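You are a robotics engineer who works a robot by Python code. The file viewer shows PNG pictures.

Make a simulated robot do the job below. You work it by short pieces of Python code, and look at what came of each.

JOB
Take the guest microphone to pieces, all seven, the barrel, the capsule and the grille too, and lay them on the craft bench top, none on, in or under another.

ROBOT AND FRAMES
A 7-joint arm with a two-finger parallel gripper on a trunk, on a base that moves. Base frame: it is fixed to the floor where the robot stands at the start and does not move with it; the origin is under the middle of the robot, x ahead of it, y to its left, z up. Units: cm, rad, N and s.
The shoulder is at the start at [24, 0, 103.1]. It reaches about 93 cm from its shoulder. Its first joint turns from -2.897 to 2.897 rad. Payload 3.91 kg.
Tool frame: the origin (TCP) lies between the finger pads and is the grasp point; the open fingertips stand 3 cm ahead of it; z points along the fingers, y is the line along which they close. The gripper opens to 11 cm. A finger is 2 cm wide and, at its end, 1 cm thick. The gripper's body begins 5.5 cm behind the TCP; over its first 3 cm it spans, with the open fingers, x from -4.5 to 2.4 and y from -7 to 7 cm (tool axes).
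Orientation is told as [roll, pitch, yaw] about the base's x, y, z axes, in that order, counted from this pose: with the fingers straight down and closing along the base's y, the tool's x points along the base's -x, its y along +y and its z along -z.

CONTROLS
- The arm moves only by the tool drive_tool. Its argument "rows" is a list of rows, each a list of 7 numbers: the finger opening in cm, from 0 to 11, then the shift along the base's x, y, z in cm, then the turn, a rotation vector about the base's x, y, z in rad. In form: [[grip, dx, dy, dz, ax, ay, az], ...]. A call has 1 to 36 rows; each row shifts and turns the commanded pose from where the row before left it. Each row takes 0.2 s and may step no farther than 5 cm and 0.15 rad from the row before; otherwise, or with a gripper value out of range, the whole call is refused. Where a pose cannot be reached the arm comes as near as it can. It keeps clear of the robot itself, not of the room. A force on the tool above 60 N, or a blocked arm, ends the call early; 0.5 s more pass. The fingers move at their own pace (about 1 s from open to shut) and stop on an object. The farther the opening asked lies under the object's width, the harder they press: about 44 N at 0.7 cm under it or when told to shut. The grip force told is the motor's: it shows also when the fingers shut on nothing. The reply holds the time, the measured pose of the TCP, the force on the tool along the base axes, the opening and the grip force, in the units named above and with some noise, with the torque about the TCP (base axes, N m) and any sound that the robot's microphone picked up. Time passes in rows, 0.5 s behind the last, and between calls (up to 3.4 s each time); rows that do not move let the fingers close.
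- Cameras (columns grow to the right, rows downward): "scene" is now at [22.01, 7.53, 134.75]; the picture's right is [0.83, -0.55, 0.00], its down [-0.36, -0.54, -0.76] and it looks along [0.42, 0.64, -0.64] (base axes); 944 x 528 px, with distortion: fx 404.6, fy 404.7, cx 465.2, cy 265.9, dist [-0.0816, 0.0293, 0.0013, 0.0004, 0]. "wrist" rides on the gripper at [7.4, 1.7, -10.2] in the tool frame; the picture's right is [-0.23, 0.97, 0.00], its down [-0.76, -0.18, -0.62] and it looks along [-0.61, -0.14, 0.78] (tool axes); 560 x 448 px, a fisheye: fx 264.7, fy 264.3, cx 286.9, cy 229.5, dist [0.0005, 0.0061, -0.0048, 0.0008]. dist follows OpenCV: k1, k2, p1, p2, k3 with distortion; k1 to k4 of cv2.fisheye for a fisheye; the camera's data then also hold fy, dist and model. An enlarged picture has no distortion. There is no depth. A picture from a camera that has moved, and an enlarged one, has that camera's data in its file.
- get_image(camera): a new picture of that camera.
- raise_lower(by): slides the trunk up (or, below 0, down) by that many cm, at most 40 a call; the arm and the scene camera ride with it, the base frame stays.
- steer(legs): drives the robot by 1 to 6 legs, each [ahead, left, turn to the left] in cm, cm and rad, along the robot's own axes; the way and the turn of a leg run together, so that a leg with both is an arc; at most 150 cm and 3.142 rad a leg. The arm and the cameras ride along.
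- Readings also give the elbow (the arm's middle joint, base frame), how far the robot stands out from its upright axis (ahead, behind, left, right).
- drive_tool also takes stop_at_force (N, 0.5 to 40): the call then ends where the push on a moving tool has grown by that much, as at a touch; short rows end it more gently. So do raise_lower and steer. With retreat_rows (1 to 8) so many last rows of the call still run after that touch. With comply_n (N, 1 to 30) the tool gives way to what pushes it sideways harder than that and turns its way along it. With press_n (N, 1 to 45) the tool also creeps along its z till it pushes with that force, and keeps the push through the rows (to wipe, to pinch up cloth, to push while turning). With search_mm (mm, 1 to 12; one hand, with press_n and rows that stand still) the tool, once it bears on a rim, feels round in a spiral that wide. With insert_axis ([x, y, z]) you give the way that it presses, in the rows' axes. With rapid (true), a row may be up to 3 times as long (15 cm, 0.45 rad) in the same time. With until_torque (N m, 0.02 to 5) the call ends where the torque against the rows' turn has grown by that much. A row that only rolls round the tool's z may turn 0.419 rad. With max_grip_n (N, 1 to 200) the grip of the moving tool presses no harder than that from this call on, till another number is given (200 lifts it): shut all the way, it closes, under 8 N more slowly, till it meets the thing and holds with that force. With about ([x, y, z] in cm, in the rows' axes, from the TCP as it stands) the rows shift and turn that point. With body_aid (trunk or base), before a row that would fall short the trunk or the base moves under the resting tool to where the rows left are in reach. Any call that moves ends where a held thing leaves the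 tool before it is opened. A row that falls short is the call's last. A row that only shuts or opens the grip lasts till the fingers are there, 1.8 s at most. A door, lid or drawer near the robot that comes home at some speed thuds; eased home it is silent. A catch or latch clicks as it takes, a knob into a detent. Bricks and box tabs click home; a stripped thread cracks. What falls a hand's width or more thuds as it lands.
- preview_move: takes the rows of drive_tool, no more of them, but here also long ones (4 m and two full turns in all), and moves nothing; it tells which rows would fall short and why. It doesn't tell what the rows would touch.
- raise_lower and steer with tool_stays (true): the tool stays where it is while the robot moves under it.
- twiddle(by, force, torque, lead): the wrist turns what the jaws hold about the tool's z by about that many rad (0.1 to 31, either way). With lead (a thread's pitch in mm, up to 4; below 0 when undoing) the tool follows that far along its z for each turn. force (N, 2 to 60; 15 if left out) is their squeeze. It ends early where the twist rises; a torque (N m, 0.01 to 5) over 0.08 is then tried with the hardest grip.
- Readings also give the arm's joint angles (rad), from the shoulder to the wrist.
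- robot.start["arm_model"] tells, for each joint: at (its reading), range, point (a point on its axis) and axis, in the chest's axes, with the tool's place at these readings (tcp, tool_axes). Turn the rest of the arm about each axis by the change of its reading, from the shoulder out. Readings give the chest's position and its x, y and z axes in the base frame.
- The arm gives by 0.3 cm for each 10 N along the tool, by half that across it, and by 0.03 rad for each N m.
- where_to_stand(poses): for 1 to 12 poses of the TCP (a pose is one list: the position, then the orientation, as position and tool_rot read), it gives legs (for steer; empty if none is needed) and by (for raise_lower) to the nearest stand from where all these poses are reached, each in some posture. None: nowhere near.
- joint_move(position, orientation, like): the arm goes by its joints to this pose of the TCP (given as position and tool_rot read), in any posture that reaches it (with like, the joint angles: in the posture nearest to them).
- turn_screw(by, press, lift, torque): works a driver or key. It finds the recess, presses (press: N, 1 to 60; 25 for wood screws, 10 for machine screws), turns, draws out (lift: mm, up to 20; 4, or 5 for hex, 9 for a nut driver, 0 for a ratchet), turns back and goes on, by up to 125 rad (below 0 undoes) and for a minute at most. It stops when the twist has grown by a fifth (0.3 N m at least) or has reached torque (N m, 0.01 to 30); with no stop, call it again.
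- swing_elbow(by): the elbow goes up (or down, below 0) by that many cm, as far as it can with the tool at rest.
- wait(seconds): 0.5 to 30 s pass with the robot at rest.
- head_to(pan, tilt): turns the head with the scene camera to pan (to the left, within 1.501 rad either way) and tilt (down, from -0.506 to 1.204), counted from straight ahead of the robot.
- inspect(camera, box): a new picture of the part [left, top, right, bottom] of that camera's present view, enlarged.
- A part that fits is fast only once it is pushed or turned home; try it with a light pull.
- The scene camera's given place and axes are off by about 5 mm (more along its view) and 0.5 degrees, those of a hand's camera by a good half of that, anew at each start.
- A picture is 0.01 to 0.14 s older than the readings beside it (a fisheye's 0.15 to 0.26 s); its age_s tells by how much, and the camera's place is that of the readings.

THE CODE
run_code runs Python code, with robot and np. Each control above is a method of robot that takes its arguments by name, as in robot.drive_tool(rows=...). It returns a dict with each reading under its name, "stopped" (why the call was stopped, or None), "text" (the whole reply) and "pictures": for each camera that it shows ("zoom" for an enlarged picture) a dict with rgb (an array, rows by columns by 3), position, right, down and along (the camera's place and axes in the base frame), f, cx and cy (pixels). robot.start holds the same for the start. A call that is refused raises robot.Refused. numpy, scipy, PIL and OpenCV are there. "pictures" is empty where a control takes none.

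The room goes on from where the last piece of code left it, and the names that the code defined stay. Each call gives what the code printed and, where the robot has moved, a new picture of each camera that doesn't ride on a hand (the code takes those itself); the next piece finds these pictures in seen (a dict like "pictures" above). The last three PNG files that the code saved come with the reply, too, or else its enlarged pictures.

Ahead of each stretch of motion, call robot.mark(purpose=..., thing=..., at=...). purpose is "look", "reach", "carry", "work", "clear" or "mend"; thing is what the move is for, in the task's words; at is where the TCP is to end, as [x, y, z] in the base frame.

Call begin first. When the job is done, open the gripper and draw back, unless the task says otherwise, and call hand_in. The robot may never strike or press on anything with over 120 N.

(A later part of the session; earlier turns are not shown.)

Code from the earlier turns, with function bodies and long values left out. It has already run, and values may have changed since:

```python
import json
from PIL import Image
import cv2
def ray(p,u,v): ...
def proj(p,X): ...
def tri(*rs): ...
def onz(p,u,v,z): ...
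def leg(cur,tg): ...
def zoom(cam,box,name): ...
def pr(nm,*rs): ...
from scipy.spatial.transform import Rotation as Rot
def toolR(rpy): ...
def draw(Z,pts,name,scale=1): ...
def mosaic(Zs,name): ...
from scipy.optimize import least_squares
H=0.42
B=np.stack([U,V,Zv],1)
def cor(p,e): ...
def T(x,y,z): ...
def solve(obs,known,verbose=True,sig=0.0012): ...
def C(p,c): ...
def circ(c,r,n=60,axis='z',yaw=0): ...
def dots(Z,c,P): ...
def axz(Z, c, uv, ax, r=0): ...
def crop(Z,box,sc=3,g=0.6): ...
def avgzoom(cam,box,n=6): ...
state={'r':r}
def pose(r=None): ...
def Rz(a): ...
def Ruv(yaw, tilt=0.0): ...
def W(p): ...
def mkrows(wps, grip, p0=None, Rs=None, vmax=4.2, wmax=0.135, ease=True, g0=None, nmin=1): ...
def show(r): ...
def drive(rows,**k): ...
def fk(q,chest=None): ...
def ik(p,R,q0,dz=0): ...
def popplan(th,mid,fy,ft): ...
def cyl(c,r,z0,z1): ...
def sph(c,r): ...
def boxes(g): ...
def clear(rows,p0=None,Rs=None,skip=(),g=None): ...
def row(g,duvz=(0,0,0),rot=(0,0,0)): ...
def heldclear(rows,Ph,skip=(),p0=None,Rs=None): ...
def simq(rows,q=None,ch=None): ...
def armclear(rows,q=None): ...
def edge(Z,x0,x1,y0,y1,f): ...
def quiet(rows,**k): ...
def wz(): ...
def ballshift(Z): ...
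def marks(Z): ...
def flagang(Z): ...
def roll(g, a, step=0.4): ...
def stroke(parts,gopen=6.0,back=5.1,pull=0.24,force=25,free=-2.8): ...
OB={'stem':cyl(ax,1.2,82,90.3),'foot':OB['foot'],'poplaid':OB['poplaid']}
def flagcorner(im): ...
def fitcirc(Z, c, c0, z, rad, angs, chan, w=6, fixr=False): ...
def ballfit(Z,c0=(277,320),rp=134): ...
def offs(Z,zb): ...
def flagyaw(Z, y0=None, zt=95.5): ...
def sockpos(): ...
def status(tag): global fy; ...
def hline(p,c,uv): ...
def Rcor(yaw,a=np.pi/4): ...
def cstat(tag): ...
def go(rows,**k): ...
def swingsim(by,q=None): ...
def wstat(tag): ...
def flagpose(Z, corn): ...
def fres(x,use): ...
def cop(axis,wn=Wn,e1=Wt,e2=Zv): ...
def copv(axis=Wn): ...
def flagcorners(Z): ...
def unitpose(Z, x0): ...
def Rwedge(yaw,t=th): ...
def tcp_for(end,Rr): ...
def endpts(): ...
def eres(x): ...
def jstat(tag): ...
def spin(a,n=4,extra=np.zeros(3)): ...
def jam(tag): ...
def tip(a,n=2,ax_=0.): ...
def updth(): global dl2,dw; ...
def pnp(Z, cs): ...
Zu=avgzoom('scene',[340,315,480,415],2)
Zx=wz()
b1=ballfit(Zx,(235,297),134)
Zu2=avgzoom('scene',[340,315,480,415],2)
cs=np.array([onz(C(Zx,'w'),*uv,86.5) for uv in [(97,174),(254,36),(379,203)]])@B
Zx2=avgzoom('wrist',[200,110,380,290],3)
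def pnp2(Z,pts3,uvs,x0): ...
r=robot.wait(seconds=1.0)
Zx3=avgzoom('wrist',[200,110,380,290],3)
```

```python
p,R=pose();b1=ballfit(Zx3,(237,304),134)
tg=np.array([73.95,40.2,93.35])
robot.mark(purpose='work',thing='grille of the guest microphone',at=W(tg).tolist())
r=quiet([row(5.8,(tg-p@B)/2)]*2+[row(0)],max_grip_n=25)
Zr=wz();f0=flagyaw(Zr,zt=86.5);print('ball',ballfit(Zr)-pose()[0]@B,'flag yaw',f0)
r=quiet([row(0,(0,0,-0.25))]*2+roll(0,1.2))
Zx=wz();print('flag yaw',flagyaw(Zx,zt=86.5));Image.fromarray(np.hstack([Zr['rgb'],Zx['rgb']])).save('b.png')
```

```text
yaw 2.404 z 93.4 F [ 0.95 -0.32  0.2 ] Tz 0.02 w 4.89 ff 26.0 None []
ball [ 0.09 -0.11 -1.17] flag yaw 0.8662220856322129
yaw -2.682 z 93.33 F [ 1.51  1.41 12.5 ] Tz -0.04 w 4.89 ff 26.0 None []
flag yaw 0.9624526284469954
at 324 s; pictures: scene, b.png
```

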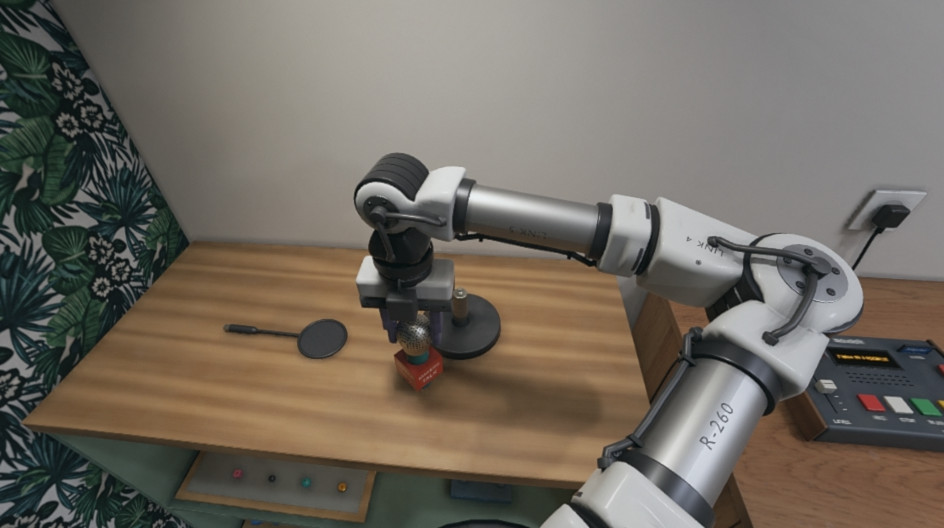

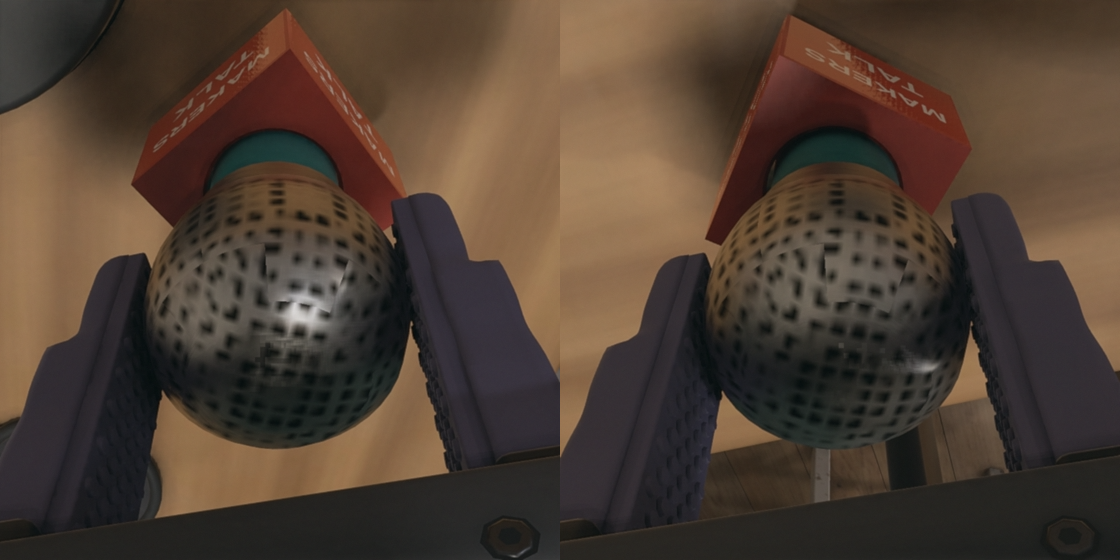

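```python
def weigh(lift=0.15):
    Fz=state['r']['contact_force'][2];r=robot.drive_tool(rows=[row(0,(0,0,((Fz+2.7)/25+lift)/2))]*2+[row(0)]*3);state['r']=r
    m=[l for l in r['text'].split('\n') if l.startswith('mean force')];w=-json.loads(m[0].split(':')[1])[2] if m else -r['contact_force'][2]
    print('weight',w,'z',r['position'][2],[l for l in r['text'].split('\n') if 'heard' in l]);return w
r=quiet(roll(0,4.04))
Zx=wz();print('flag yaw',flagyaw(Zx,zt=86.5));Image.fromarray(Zx['rgb']).save('b.png')
wt=weigh()
Zu3=avgzoom('scene',[350,320,480,410],2);Image.fromarray(Zu3['rgb']).save('a.png')
```

```text
yaw 1.362 z 93.37 F [-0.33 -1.72 12.6 ] Tz -0.03 w 4.89 ff 25.6 None []
flag yaw 0.9365957396805509
weight 2.44 z 93.61 []
at 328 s; pictures: scene, b.png, a.png
```

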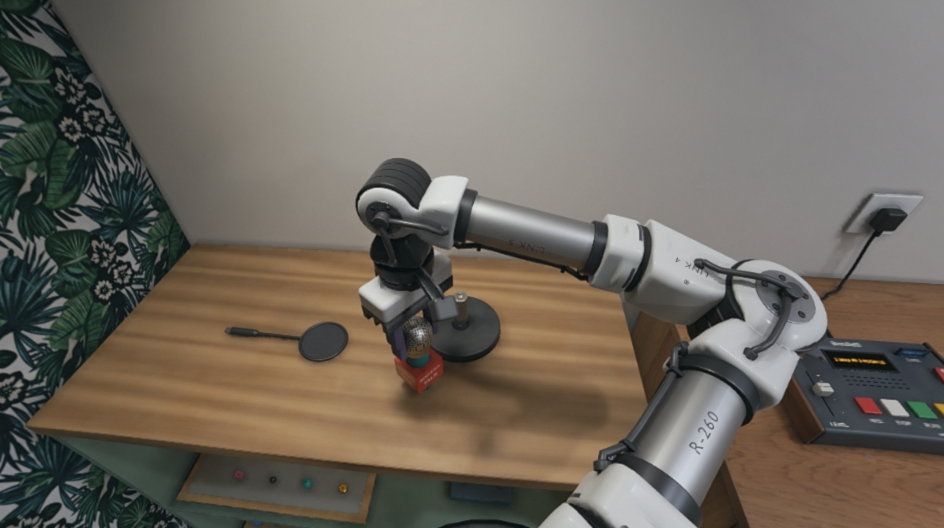

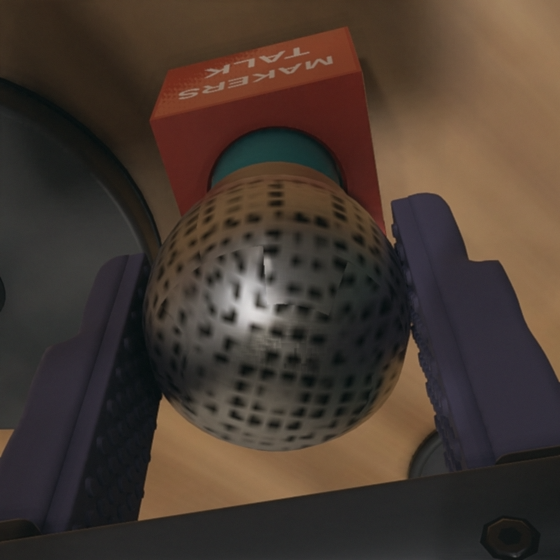

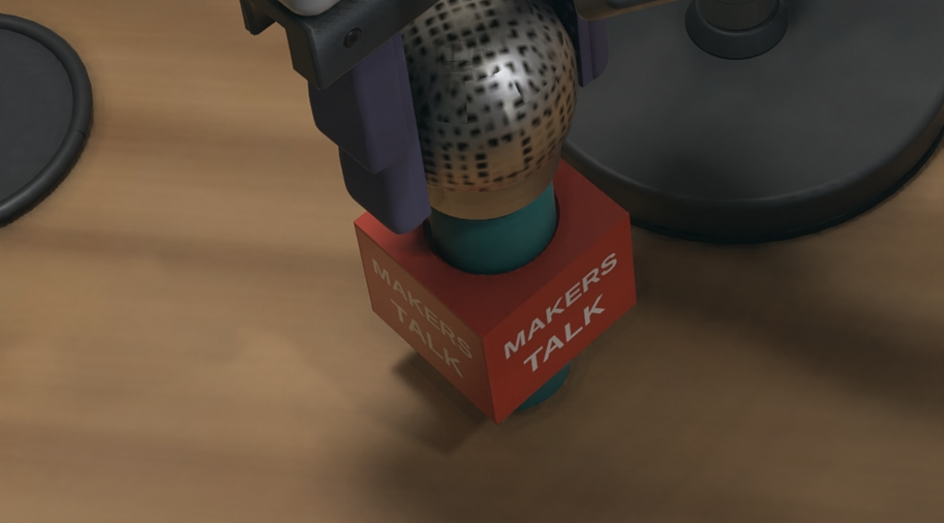

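```python
def flagcen(Z):
    Zc=C(Z,'w');im=cv2.GaussianBlur(Z['rgb'].astype(np.float32),(0,0),1.0);red=np.clip(((im[...,0]-im[...,1])/(im[...,0]+8)-0.30)/0.14,0,1)
    bl=ballfit(Z);use=np.ones(red.shape,np.uint8);cv2.circle(use,(277,318),150,0,-1);cv2.circle(use,(277,200),85,0,-1);use[190:,385:]=0;use[250:]=0
    def cost(x):
        c=np.array([[2.5*a,2.5*b,z] for a in(-1,1) for b in(-1,1) for z in(82.6,86.6)])@Rz(x[0]).T+[bl[0]+x[1],bl[1]+x[2],0]
        q=proj(Zc,c@B.T);m=np.zeros(red.shape,np.uint8);cv2.fillConvexPoly(m,cv2.convexHull((q*16).astype(np.int32)),255,cv2.LINE_AA,4)
        return float((np.abs(m/255.-red)*use).sum())
    from scipy.optimize import minimize
    y0=min(np.arange(0,np.pi/2,0.05),key=lambda y:cost([y,0,0]))
    so=minimize(cost,[y0,0,0],method='Nelder-Mead',options=dict(initial_simplex=np.array([y0,0,0])+np.vstack([np.zeros(3),np.diag([0.05,0.2,0.2])]),xatol=1e-3,fatol=1));return so.x,bl
gturn=5.86
def gstroke():
    global gturn
    r=quiet([row(0,(0,0,-0.25)),row(5.5)]+roll(5.5,-5.236)+[row(0)])
    Zx=wz();x,bl=flagcen(Zx);print('  flag yaw, offset',x,'ball-tcp',bl-pose()[0]@B)
    Image.fromarray(Zx['rgb']).save('b.png')
    if np.hypot(x[1],x[2])>0.75 or r['gripper_width']<4.6: return 'look'
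    r=quiet([row(0,(0,0,-0.22))]*2+roll(0,5.236));gturn+=5.236
    Zx=wz();x,bl=flagcen(Zx);print('  flag yaw, offset',x,'turned',gturn)
    return 'off' if weigh()<1.5 else 'on'
res_=gstroke();print(res_)
if res_=='on': res_=gstroke();print(res_)
Zu3=avgzoom('scene',[350,320,480,410],2);Image.fromarray(Zu3['rgb']).save('a.png')
```

```text
yaw 2.404 z 93.4 F [-0.35 -0.28 -0.3 ] Tz 0.02 w 4.89 ff 25.5 None []
  flag yaw, offset [0.92 0.02 0.24] ball-tcp [-0.1  -0.04 -1.05]
yaw 1.363 z 93.38 F [-1.45 -0.56 12.5 ] Tz -0.02 w 4.88 ff 25.4 None []
  flag yaw, offset [0.97 0.18 0.07] turned 11.096
weight 2.65 z 93.68 []
on
yaw 2.408 z 93.24 F [-0.73  0.33 -0.1 ] Tz -0.01 w 4.88 ff 25.3 None []
  flag yaw, offset [0.95 0.03 0.2 ] ball-tcp [-0.1  -0.11 -0.89]
yaw 1.354 z 93.38 F [ 1.86  1.47 13.1 ] Tz -0.04 w 4.88 ff 25.8 None []
  flag yaw, offset [ 1.25  0.13 -0.1 ] turned 16.332
weight 2.76 z 93.79 []
on
at 348 s; pictures: scene, b.png, a.png
```

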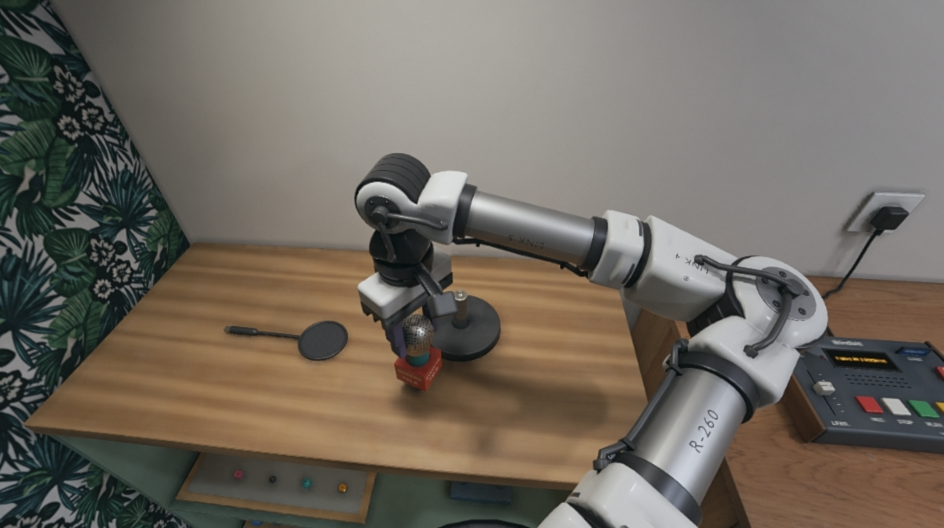

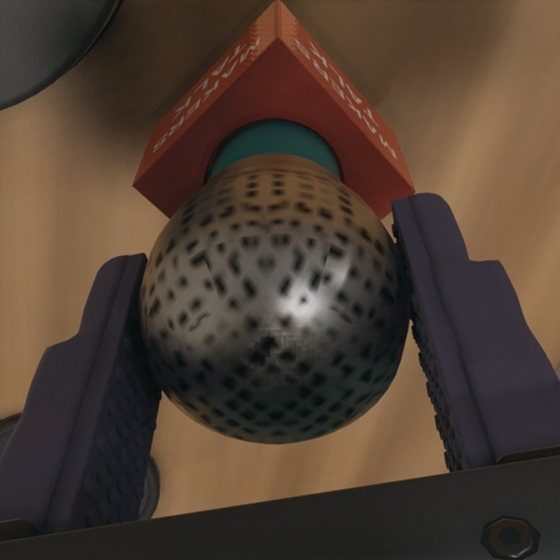

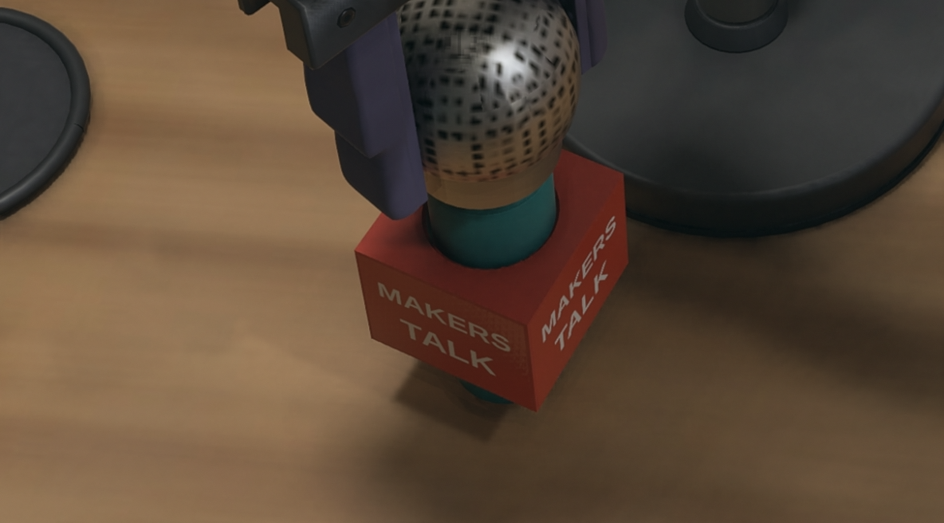

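```python
res_=gstroke();print(res_)
if res_=='on': res_=gstroke();print(res_)
Zu3=avgzoom('scene',[350,320,480,410],2);Image.fromarray(Zu3['rgb']).save('a.png')
```

```text
yaw 2.406 z 93.49 F [0.47 0.56 0.6 ] Tz -0.01 w 4.88 ff 26.1 None []
  flag yaw, offset [1.25 0.01 0.25] ball-tcp [ 0.05  0.08 -1.06]
yaw 1.355 z 93.58 F [-1.13 -0.81 12.  ] Tz -0.02 w 4.88 ff 26.0 None []
  flag yaw, offset [1.39 0.13 0.06] turned 21.568
weight 2.72 z 93.88 []
on
yaw 2.405 z 93.52 F [ 0.37 -0.16  0.6 ] Tz -0.01 w 4.88 ff 25.1 None []
  flag yaw, offset [ 1.37 -0.01  0.22] ball-tcp [ 0.09 -0.15 -1.04]
yaw 1.363 z 93.59 F [ 0.58  2.04 12.9 ] Tz 0.0 w 4.88 ff 25.0 None []
  flag yaw, offset [0.37 0.07 0.19] turned 26.804000000000002
weight 0.17 z 93.9 []
off
at 368 s; pictures: scene, b.png, a.png
```

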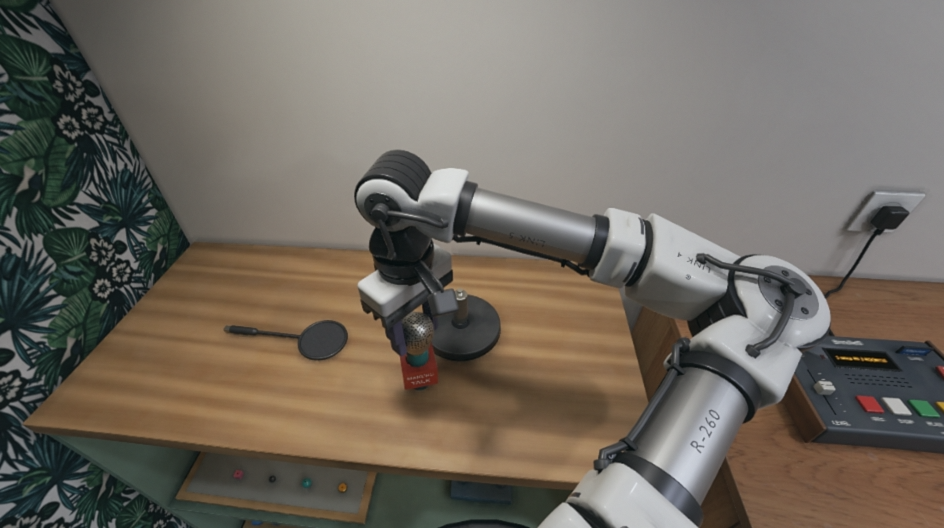

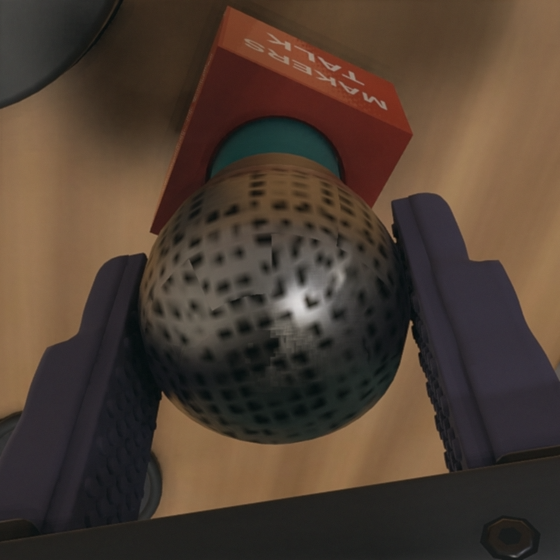

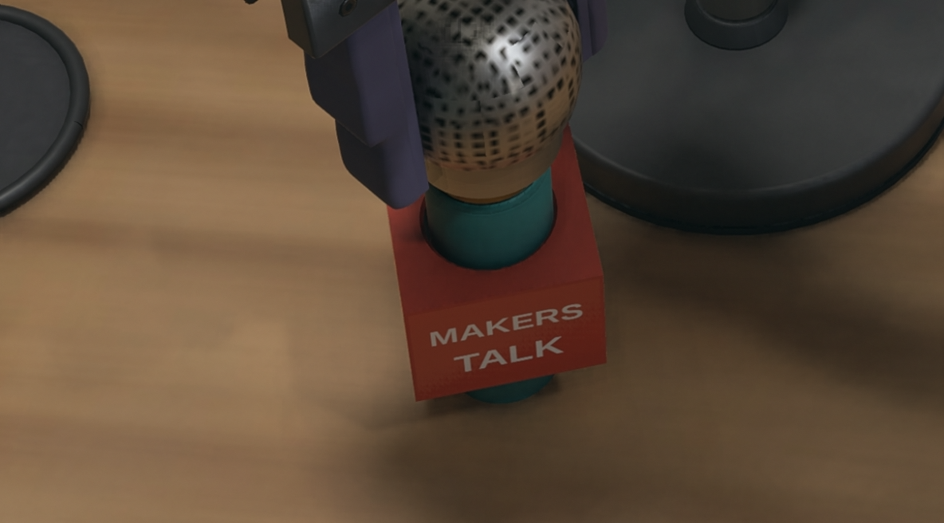

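```python
robot.mark(purpose='carry',thing='grille of the guest microphone',at=W([69.5,52,84.1]).tolist())
r=drive([row(0,(0,0,d)) for d in (0.4,0.8,1.1,1.2,1.2,0.9,0.4)])
Zu4=avgzoom('scene',[350,305,480,395],3);Image.fromarray(Zu4['rgb']).save('a.png')
Zx=wz();Image.fromarray(Zx['rgb']).save('b.png')
```

```text
t 369.4 uvz [73.94 40.09 99.93] rot [0.0, 0.001, 1.362] F [0.55 0.74 0.  ] T [-0.   -0.01  0.02] w 4.88 ff 25.7 
  q [0.805, 1.799, -1.201, 2.157, -1.171, 1.74, -2.653] elbow [ 65.46   5.38 112.94] stopped None
  > joints allow a turn about the tool's z of: [5.76, -0.349]
  > stops so far: 1
at 369 s; pictures: scene, a.png, b.png
```

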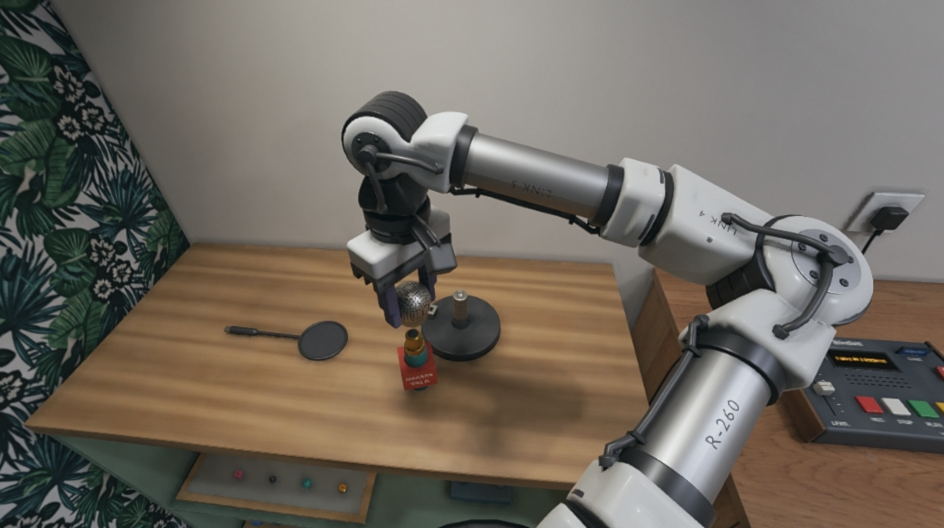

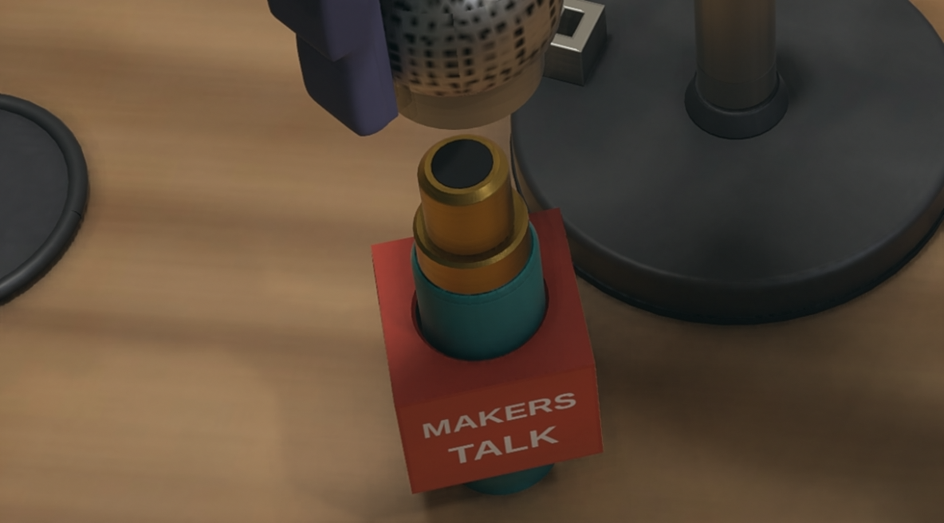

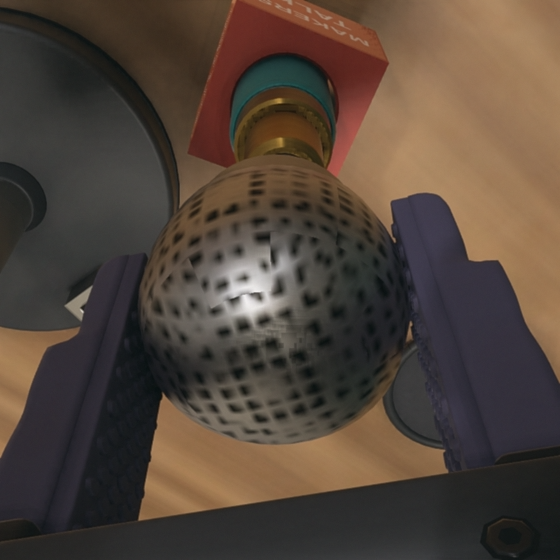

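```python
bar=np.array([74.0,40.3])
OB['barrel']=cyl(bar,1.6,80,92.6);OB['flag']=cyl(bar,3.54,82.5,86.5)
p,R=pose();yh=state['r']['tool_rot'][2]-H;Rv=Ruv(yh)
gs=np.array([69.5,52.0])
rows=mkrows([(W([72.2,45,99.3]),Rv),(W([69.8,51.2,92]),Rv),(W([gs[0],gs[1],85.0]),Rv)],0,vmax=3.5)
Pgl=np.vstack([cyl([0,0],1.9,-4.1,-2.7),sph([0,0,-1.04],2.5)])@R
print(len(rows));heldclear(rows,Pgl);clear(rows,g=4.9);armclear(rows)
pv=robot.preview_move(rows=rows+[row(0,(0,0,-1.3))])['text'];print(pv)
if 'every row' in pv:
    r=drive(rows)
    if r['stopped'] is None: r=drive([row(0,(0,0,-0.22))]*7,stop_at_force=2.5)
Zu5=avgzoom('scene',[290,310,480,430],2);Image.fromarray(Zu5['rgb']).save('a.png')
```

```text
9
held {'bench': (0.9, 8), 'poplaid': (6.1, 8), 'barrel': (2.8, 2), 'flag': (6.3, 5)}
{'bench': (2.0, 'f1', 8), 'poplaid': (6.2, 'f2', 8), 'barrel': (2.7, 'body2', 8), 'flag': (4.4, 'body', 8)}
arm axis {'barrel': (14.0, 8)} end q [ 0.45  1.72 -1.59  2.22 -1.46  1.46 -2.32] elbow [ 72.9   16.09 108.93]
every row is in reach
t 371.6 uvz [69.45 51.95 84.96] rot [0.0, 0.001, 1.36] F [ 0.36  0.06 -0.6 ] T [0.01 0.03 0.  ] w 4.88 ff 25.3 
  q [0.45, 1.731, -1.588, 2.218, -1.454, 1.461, -2.321] elbow [ 72.9   16.1  108.96] stopped None
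  > joints allow a turn about the tool's z of: [5.411, -0.698]
  > stops so far: 1
t 373.1 uvz [69.44 52.03 84.26] rot [0.0, 0.001, 1.362] F [-0.27  0.12  0.3 ] T [-0.   -0.01 -0.02] w 4.88 ff 25.5 
  q [0.449, 1.723, -1.606, 2.218, -1.471, 1.452, -2.32] elbow [ 73.1   16.29 108.54] stopped stopped in row 5: the force on the tool changed by as much as was asked; the commanded pose now lies on the row's line, as far along as the tool got
  > joints allow a turn about the tool's z of: [5.411, -0.698]
  > stops so far: 1
  > stopped in row 5: the force on the tool changed by as much as was asked; the commanded pose now lies on the row's line, as far along as the tool got
at 373 s; pictures: scene, a.png
```

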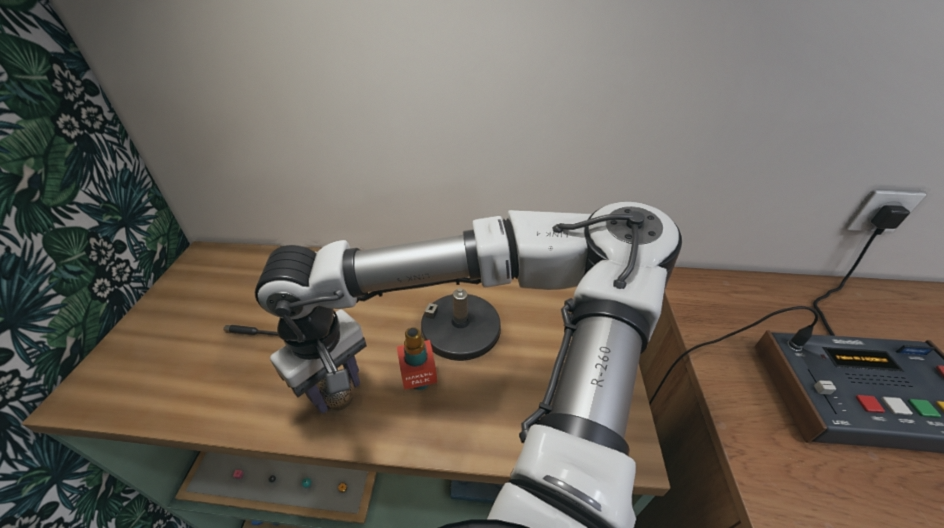

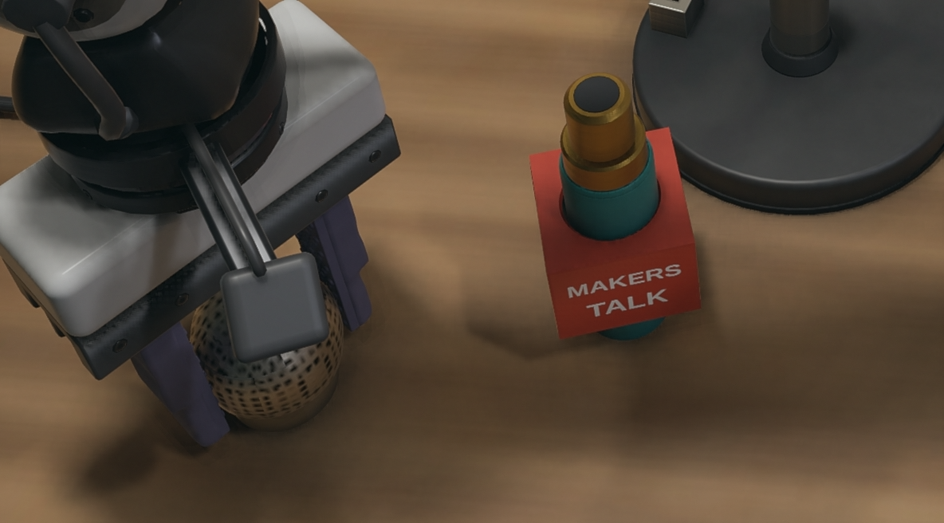

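```python
bb=np.array([73.8,40.25])
print('cap top',axz(Zu4,'s',(462,163),bb),'ring top',axz(Zu4,'s',(471,268),bb,1.4),'ring bottom',axz(Zu4,'s',(472,294),bb,1.5),'flag top',axz(Zu4,'s',(480,360),bb,1.65))
print('cap sides',axz(Zu4,'s',(420,200),bb),axz(Zu4,'s',(513,200),bb),'ring sides',axz(Zu4,'s',(414,230),bb),axz(Zu4,'s',(528,225),bb))
OB['grillelaid']=sph([gs[0],gs[1],83.1],2.5)
robot.mark(purpose='clear',thing='grille of the guest microphone',at=W([69.6,51.8,91]).tolist())
go([row(6.6)])
p,R=pose();Pac=W([bar[0],bar[1],97.2])
rows=mkrows([(W([69.6,51.8,90.5]),Rv),(W([71,48,96.8]),Rv),(W([73.4,41.8,98.2]),Rv),(Pac,Rv)],lambda s:6.6-2.1*np.clip((s-0.4)*2.5,0,1),vmax=3.8)
print(len(rows));clear(rows);armclear(rows)
pv=robot.preview_move(rows=rows)['text'];print(pv)
if 'every row' in pv:
    robot.mark(purpose='reach',thing='capsule of the guest microphone',at=W([bar[0],bar[1],93.6]).tolist())
    r=drive(rows)
Zc5=avgzoom('wrist',[220,110,360,250],3);Image.fromarray(Zc5['rgb']).save('b.png')
Zu6=avgzoom('scene',[290,310,480,430],2);Image.fromarray(Zu6['rgb']).save('a.png')
```

```text
cap top (92.15, 0.08) ring top (89.88, 0.24) ring bottom (88.97, 0.32) flag top (86.4, 0.37)
cap sides (91.09, 1.2) (90.47, -1.01) ring sides (90.01, 1.47) (89.42, -1.3)
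8
{'bench': (1.7, 'f2', 0), 'poplaid': (6.1, 'f2', 0), 'barrel': (1.7, 'f1', 7), 'flag': (4.1, 'body', 0), 'grillelaid': (0.8, 'f2', 0)}
arm axis {'barrel': (14.4, 0)} end q [ 0.81  1.79 -1.26  2.18 -1.22  1.69 -2.65] elbow [ 65.74   5.39 112.08]
every row is in reach
t 376.0 uvz [74.1  40.47 97.14] rot [0.004, 0.002, 1.362] F [-0.48 -0.33  0.2 ] T [0. 0. 0.] w 4.49 ff 0.0 
  q [0.803, 1.778, -1.258, 2.178, -1.216, 1.7, -2.653] elbow [ 65.82   5.54 111.89] stopped None
  > joints allow a turn about the tool's z of: [5.76, -0.349]
  > stops so far: 1
at 376 s; pictures: scene, b.png, a.png
```

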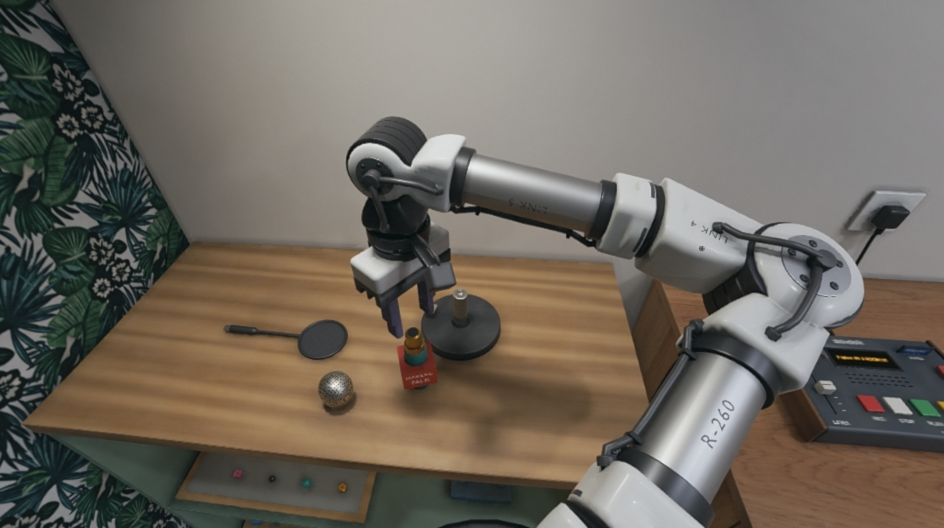

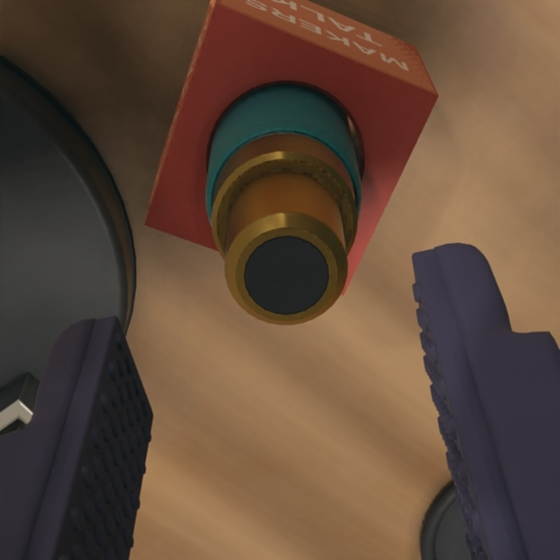

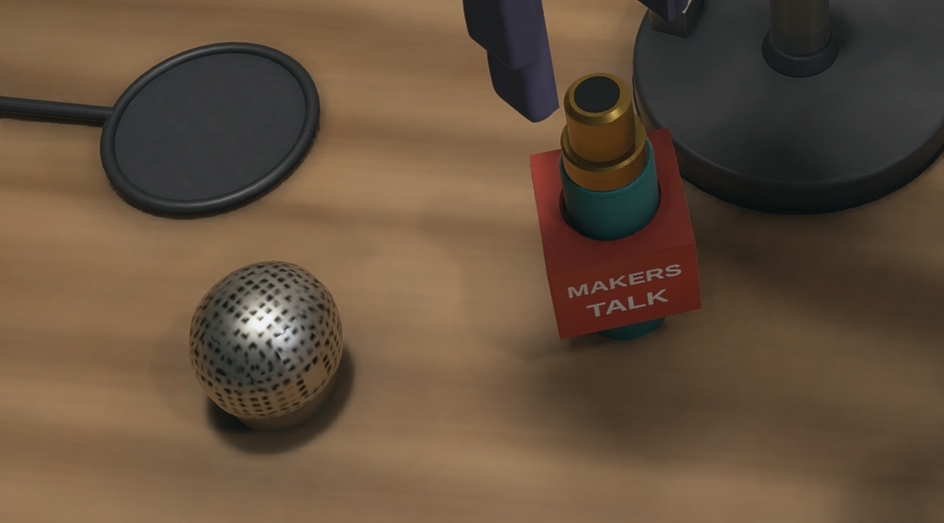

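```python
X,e=tri(ray(C(Zc5,'w'),286,275),ray(C(Zu6,'s'),597,94));print(X@B,e)
for z in (92.0,92.2,92.4): print(onz(C(Zc5,'w'),286,275,z)@B)
ct=onz(C(Zc5,'w'),286,275,92.2)@B
fc=np.array([onz(C(Zc5,'w'),*uv,86.55) for uv in [(146,224),(438,96)]])@B;print('flag centre',fc.mean(0),np.linalg.norm(fc[0]-fc[1]))
print(ballfit(Zx3,(237,304),134), 'ring',fitcirc(Zc5,'w',ct[:2],89.9,1.4,np.radians(np.arange(150,330,8)),lambda im:im.sum(2),w=10))
```

```text
[73.9  40.43 92.02] [0.07303058054201299, 0.07303058054205439]
[73.93 40.51 92.  ]
[73.86 40.44 92.2 ]
[73.78 40.37 92.4 ]
flag centre [73.85 40.51 86.55] 7.006360585123569
[73.88 40.1  92.34] ring (array([73.91, 40.6 ]), np.float64(1.4485760416398028), 0.07307197885709237)
at 376 s; pictures: none, as the robot has not moved
```

```python
Pc=W([73.95,40.48,93.3])
robot.mark(purpose='reach',thing='capsule of the guest microphone',at=Pc.tolist())
r=drive(mkrows([(Pc,Rv)],3.6,vmax=2.0)+[row(0)],max_grip_n=30)
robot.mark(purpose='carry',thing='capsule of the guest microphone',at=(Pc+[0,0,1]).tolist())
r=drive([row(0,(0,0,0.2)),row(0,(0,0,0.4)),row(0,(0,0,0.4))]+[row(0)]*3)
Zc6=avgzoom('wrist',[220,110,360,250],2);Image.fromarray(Zc6['rgb']).save('b.png')
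Zu7=avgzoom('scene',[350,305,480,395],3);Image.fromarray(Zu7['rgb']).save('a.png')
```

```text
t 378.7 uvz [73.93 40.31 93.2 ] rot [-0.004, -0.002, 1.363] F [-0.73  0.33 -0.2 ] T [0.02 0.01 0.01] w 2.07 ff 26.8 
  q [0.81, 1.735, -1.339, 2.231, -1.304, 1.651, -2.634] elbow [ 66.22   5.13 109.7 ] stopped None
  > joints allow a turn about the tool's z of: [5.76, -0.349]
  > stops so far: 1
t 380.0 uvz [74.05 40.2  94.21] rot [-0.004, -0.002, 1.363] F [ 0.43  0.47 -2.5 ] T [ 0.02 -0.03 -0.01] w 2.07 ff 26.2 
  q [0.812, 1.745, -1.314, 2.222, -1.281, 1.665, -2.639] elbow [ 65.83   5.3  110.45] stopped None
  > mean force: [0.02, -0.24, -2.31]
  > joints allow a turn about the tool's z of: [5.76, -0.349]
  > stops so far: 1
at 380 s; pictures: scene, b.png, a.png
```

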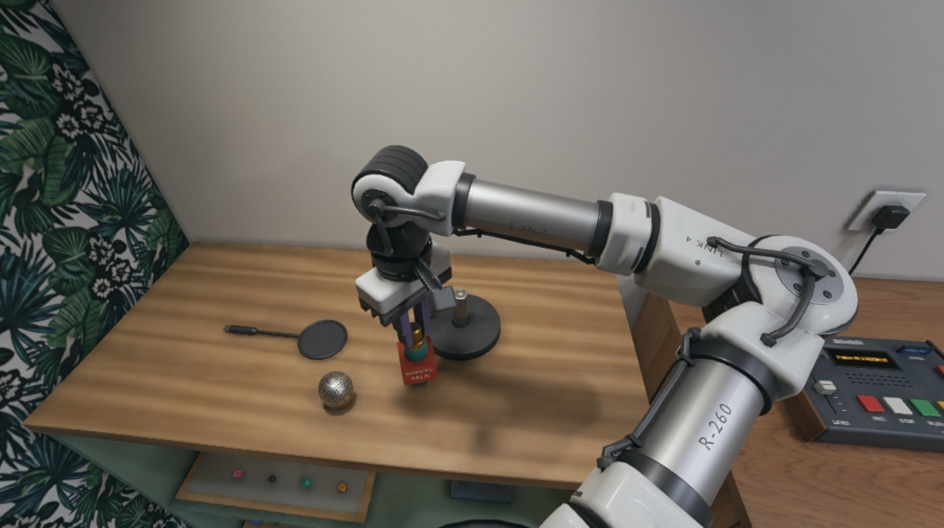

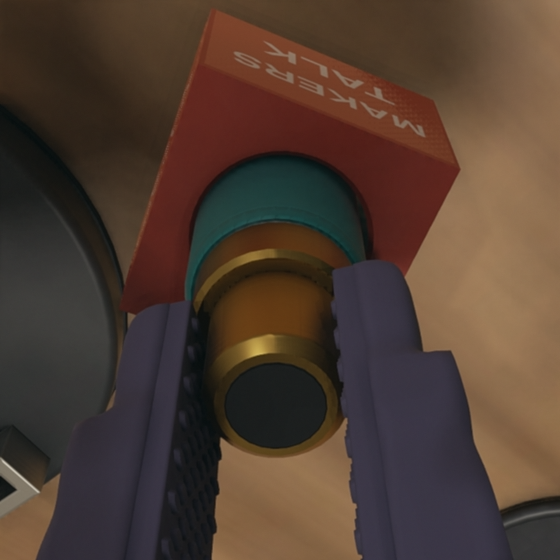

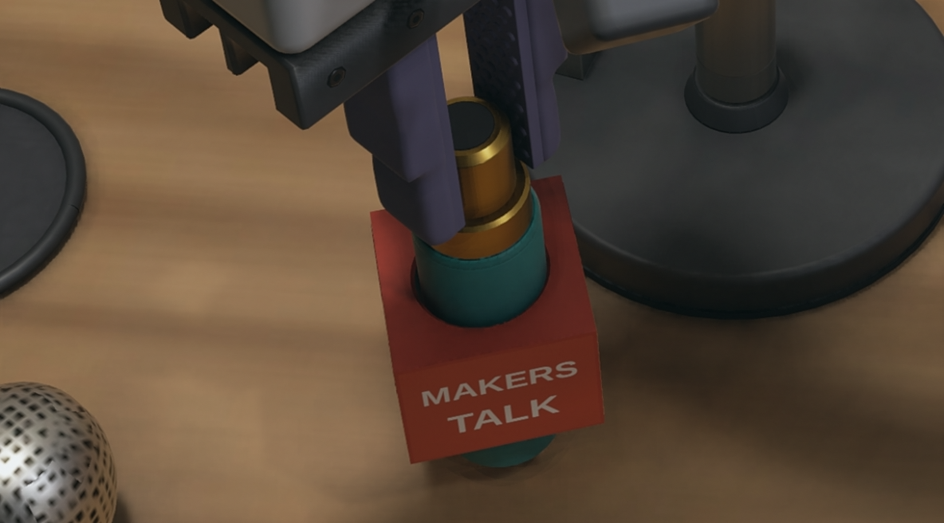

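```python
s=robot.get_image(camera='scene')['pictures']['scene'];Image.fromarray(s['rgb']).save('s.png')
w=robot.get_image(camera='wrist')['pictures']['wrist'];Image.fromarray(w['rgb']).save('w.png')
Z=zoom('scene',[330,220,570,400],'z.png')
```

```text
at 380 s; pictures: s.png, w.png, z.png
```

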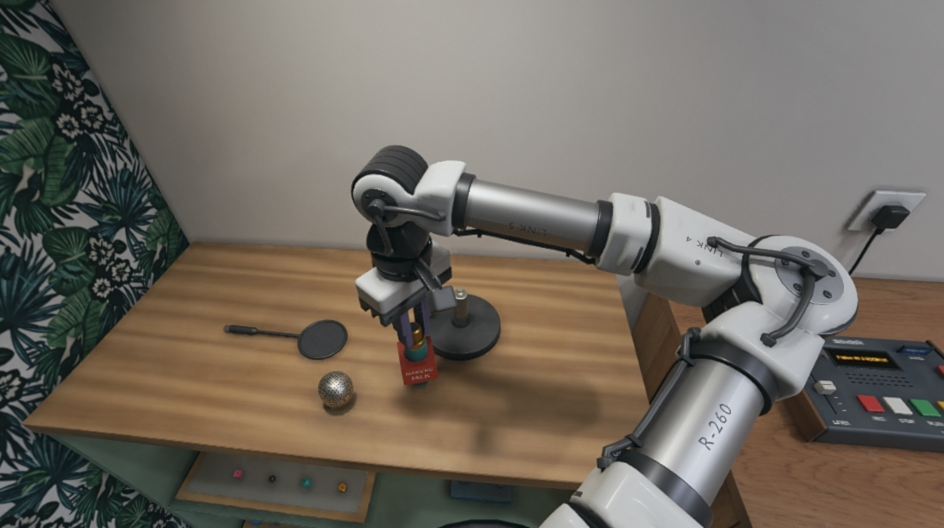

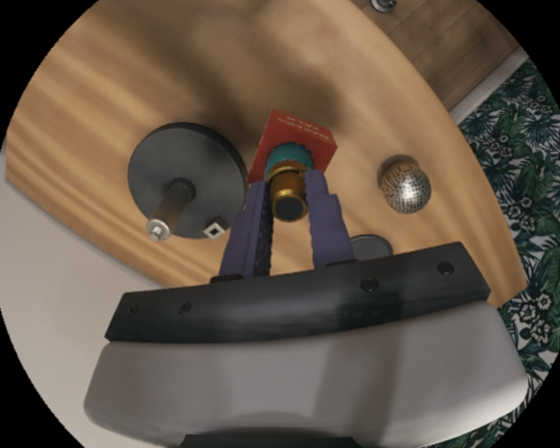

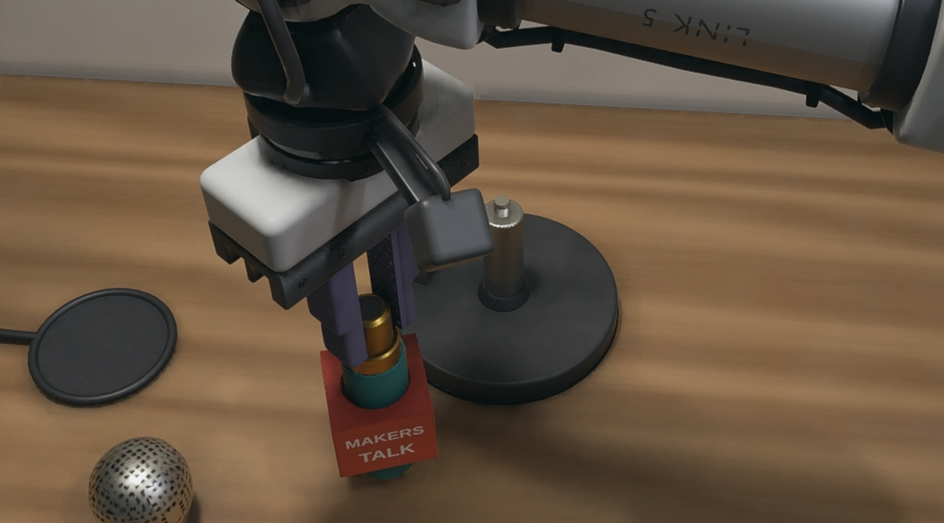

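```python
OB.pop('barrel');OB.pop('flag')
p,R=pose()
Ph=np.vstack([cyl([74.05,40.2],1.6,81,91),cyl([74.05,40.2],3.5,83.5,87.5)]);Ph=(Ph-p)@R
rows=mkrows([(W([75.0,39.8,99.5]),Rv),(W([80.0,37.6,104.5]),Rv),(W([85.28,35.22,104.0]),Rv)],0,vmax=2.6)
clear(rows,g=2.1);heldclear(rows,Ph);armclear(rows)
robot.mark(purpose='carry',thing='barrel with capsule, back onto the stem to anchor it',at=W([85.28,35.22,102.7]).tolist())
r=drive(rows+[row(0)]*2)
Z=avgzoom('scene',[390,250,530,329],4);Image.fromarray(Z['rgb']).save('z.png')
Zw=wz();Image.fromarray(Zw['rgb']).save('w.png')
zb=state['r']['position'][2]-13.2
try: d=offs(Z,zb)
except Exception as e: print(e)
```

```text
{}
held {'bench': (1.3, 0), 'stem': (0.7, 9), 'foot': (2.5, 0), 'block': (7.7, 0), 'grillelaid': (6.7, 0)}
arm axis {} end q [ 0.78  1.82 -1.22  1.77 -1.24  1.85 -3.  ] elbow [ 66.11   6.43 113.52]
t 382.5 uvz [ 85.14  35.36 104.17] rot [-0.001, -0.001, 1.364] F [-0.16  0.62 -1.6 ] T [0.02 0.01 0.01] w 2.07 ff 26.5 
  q [0.777, 1.824, -1.216, 1.77, -1.241, 1.854, -2.998] elbow [ 66.2    6.49 113.33] stopped None
  > mean force: [0.37, 0.36, -2.51]
  > joints allow a turn about the tool's z of: [6.109, 0.0]
  > stops so far: 1
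(array([84.93, 35.42]), 1.6, 0.04763247116393341) (array([84.93, 35.23]), 1.55, 0.08605925419095423) [-0.   0.2]
at 383 s; pictures: scene, z.png, w.png
```

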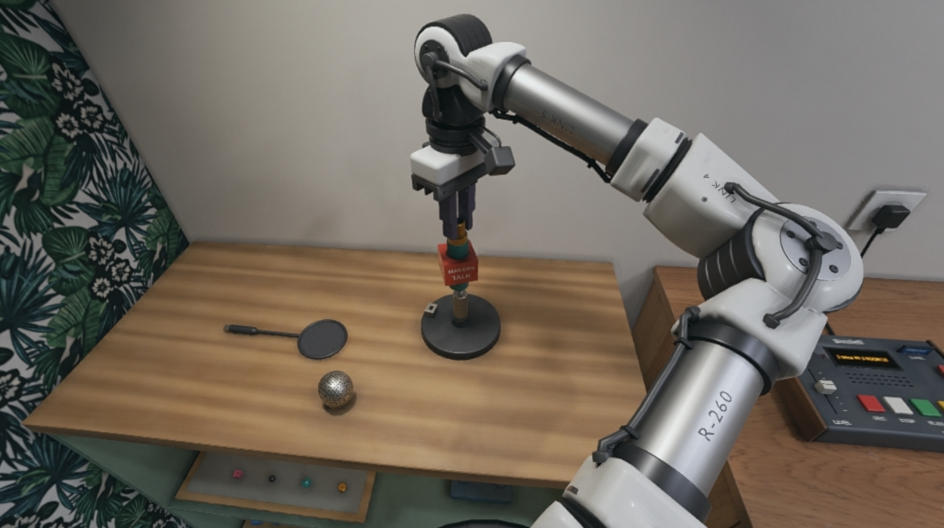

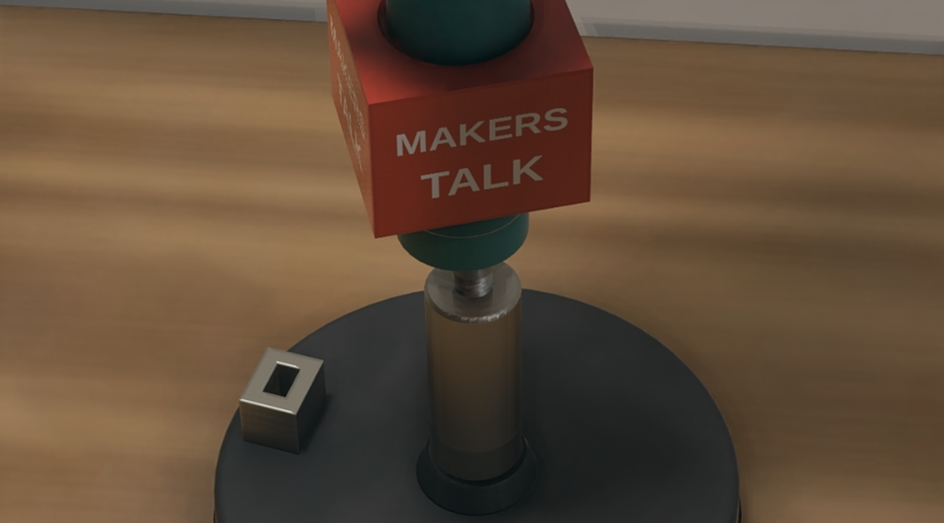

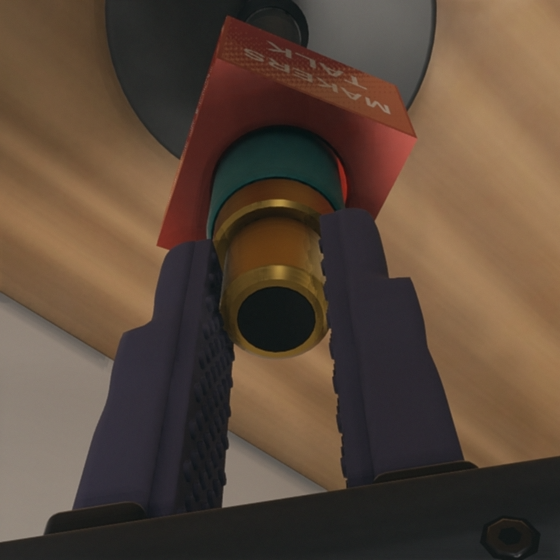

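```python
r=drive([row(0,(0.03,-0.19,-0.45),(0,0,-0.05))]+[row(0,(0,0,-0.2))]*7+[row(0)]*2,stop_at_force=3)
Z=avgzoom('scene',[390,250,530,329],3);Image.fromarray(Z['rgb']).save('z.png')
```

```text
t 384.6 uvz [ 85.14  35.12 102.64] rot [-0.005, -0.002, 1.312] F [ 3.32  0.82 -1.6 ] T [ 0.03 -0.1   0.05] w 2.06 ff 26.2 
  q [0.789, 1.808, -1.239, 1.794, -1.26, 1.829, -2.946] elbow [ 66.09   6.44 112.83] stopped stopped in row 8: the force on the tool changed by as much as was asked; the commanded pose now lies on the row's line, as far along as the tool got
  > joints allow a turn about the tool's z of: [6.109, 0.0]
  > stops so far: 1
  > stopped in row 8: the force on the tool changed by as much as was asked; the commanded pose now lies on the row's line, as far along as the tool got
at 385 s; pictures: scene, z.png
```

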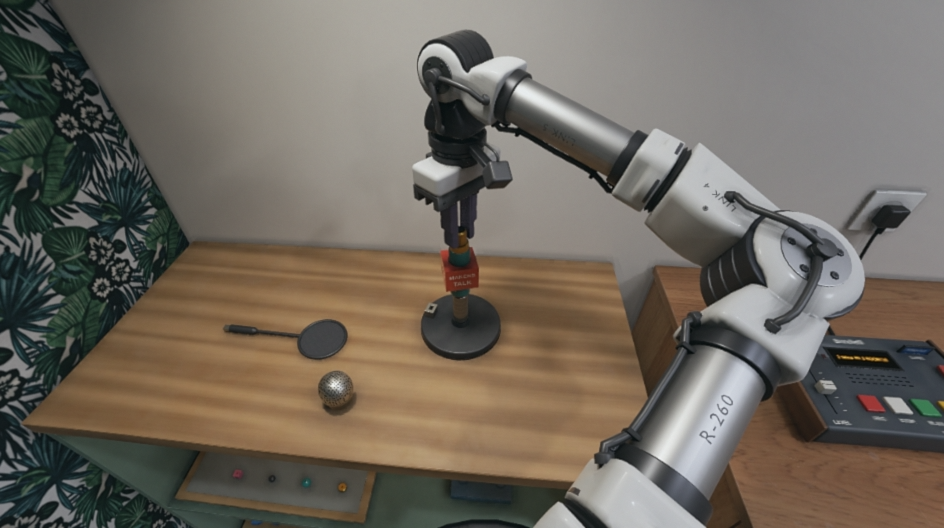

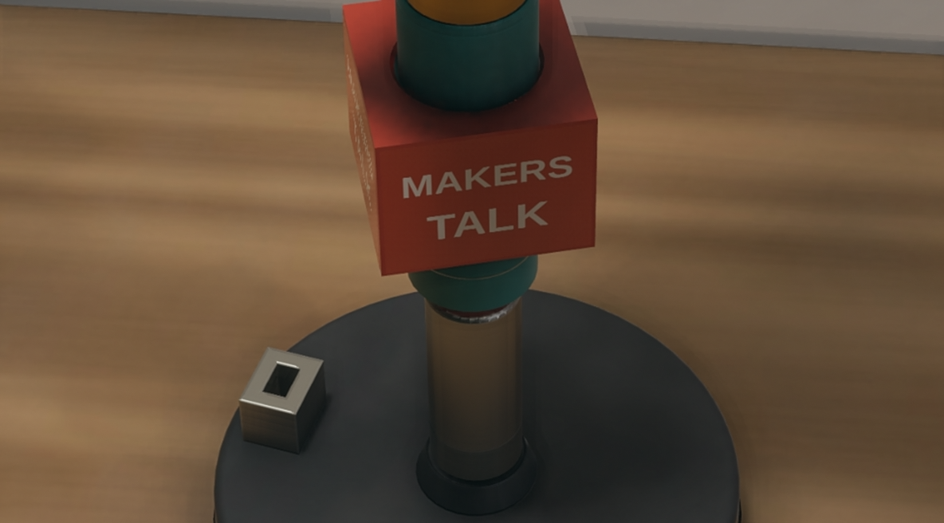

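```python
robot.mark(purpose='work',thing='barrel, screw on one stroke as an anchor',at=W([85.25,35.15,102.5]).tolist())
r=quiet([row(0,(0.1,0.02,-0.16))]+[row(0)]*3)
print([l for l in r['text'].split('\n') if l.startswith('mean')], np.array(r['position'])@B)
```

```text
yaw 1.312 z 102.64 F [0.88 0.26 3.2 ] Tz 0.04 w 2.06 ff 26.0 None []
['mean force: [0.9, 1.14, 2.26]'] [ 85.16  35.13 102.64]
at 386 s; pictures: scene
```

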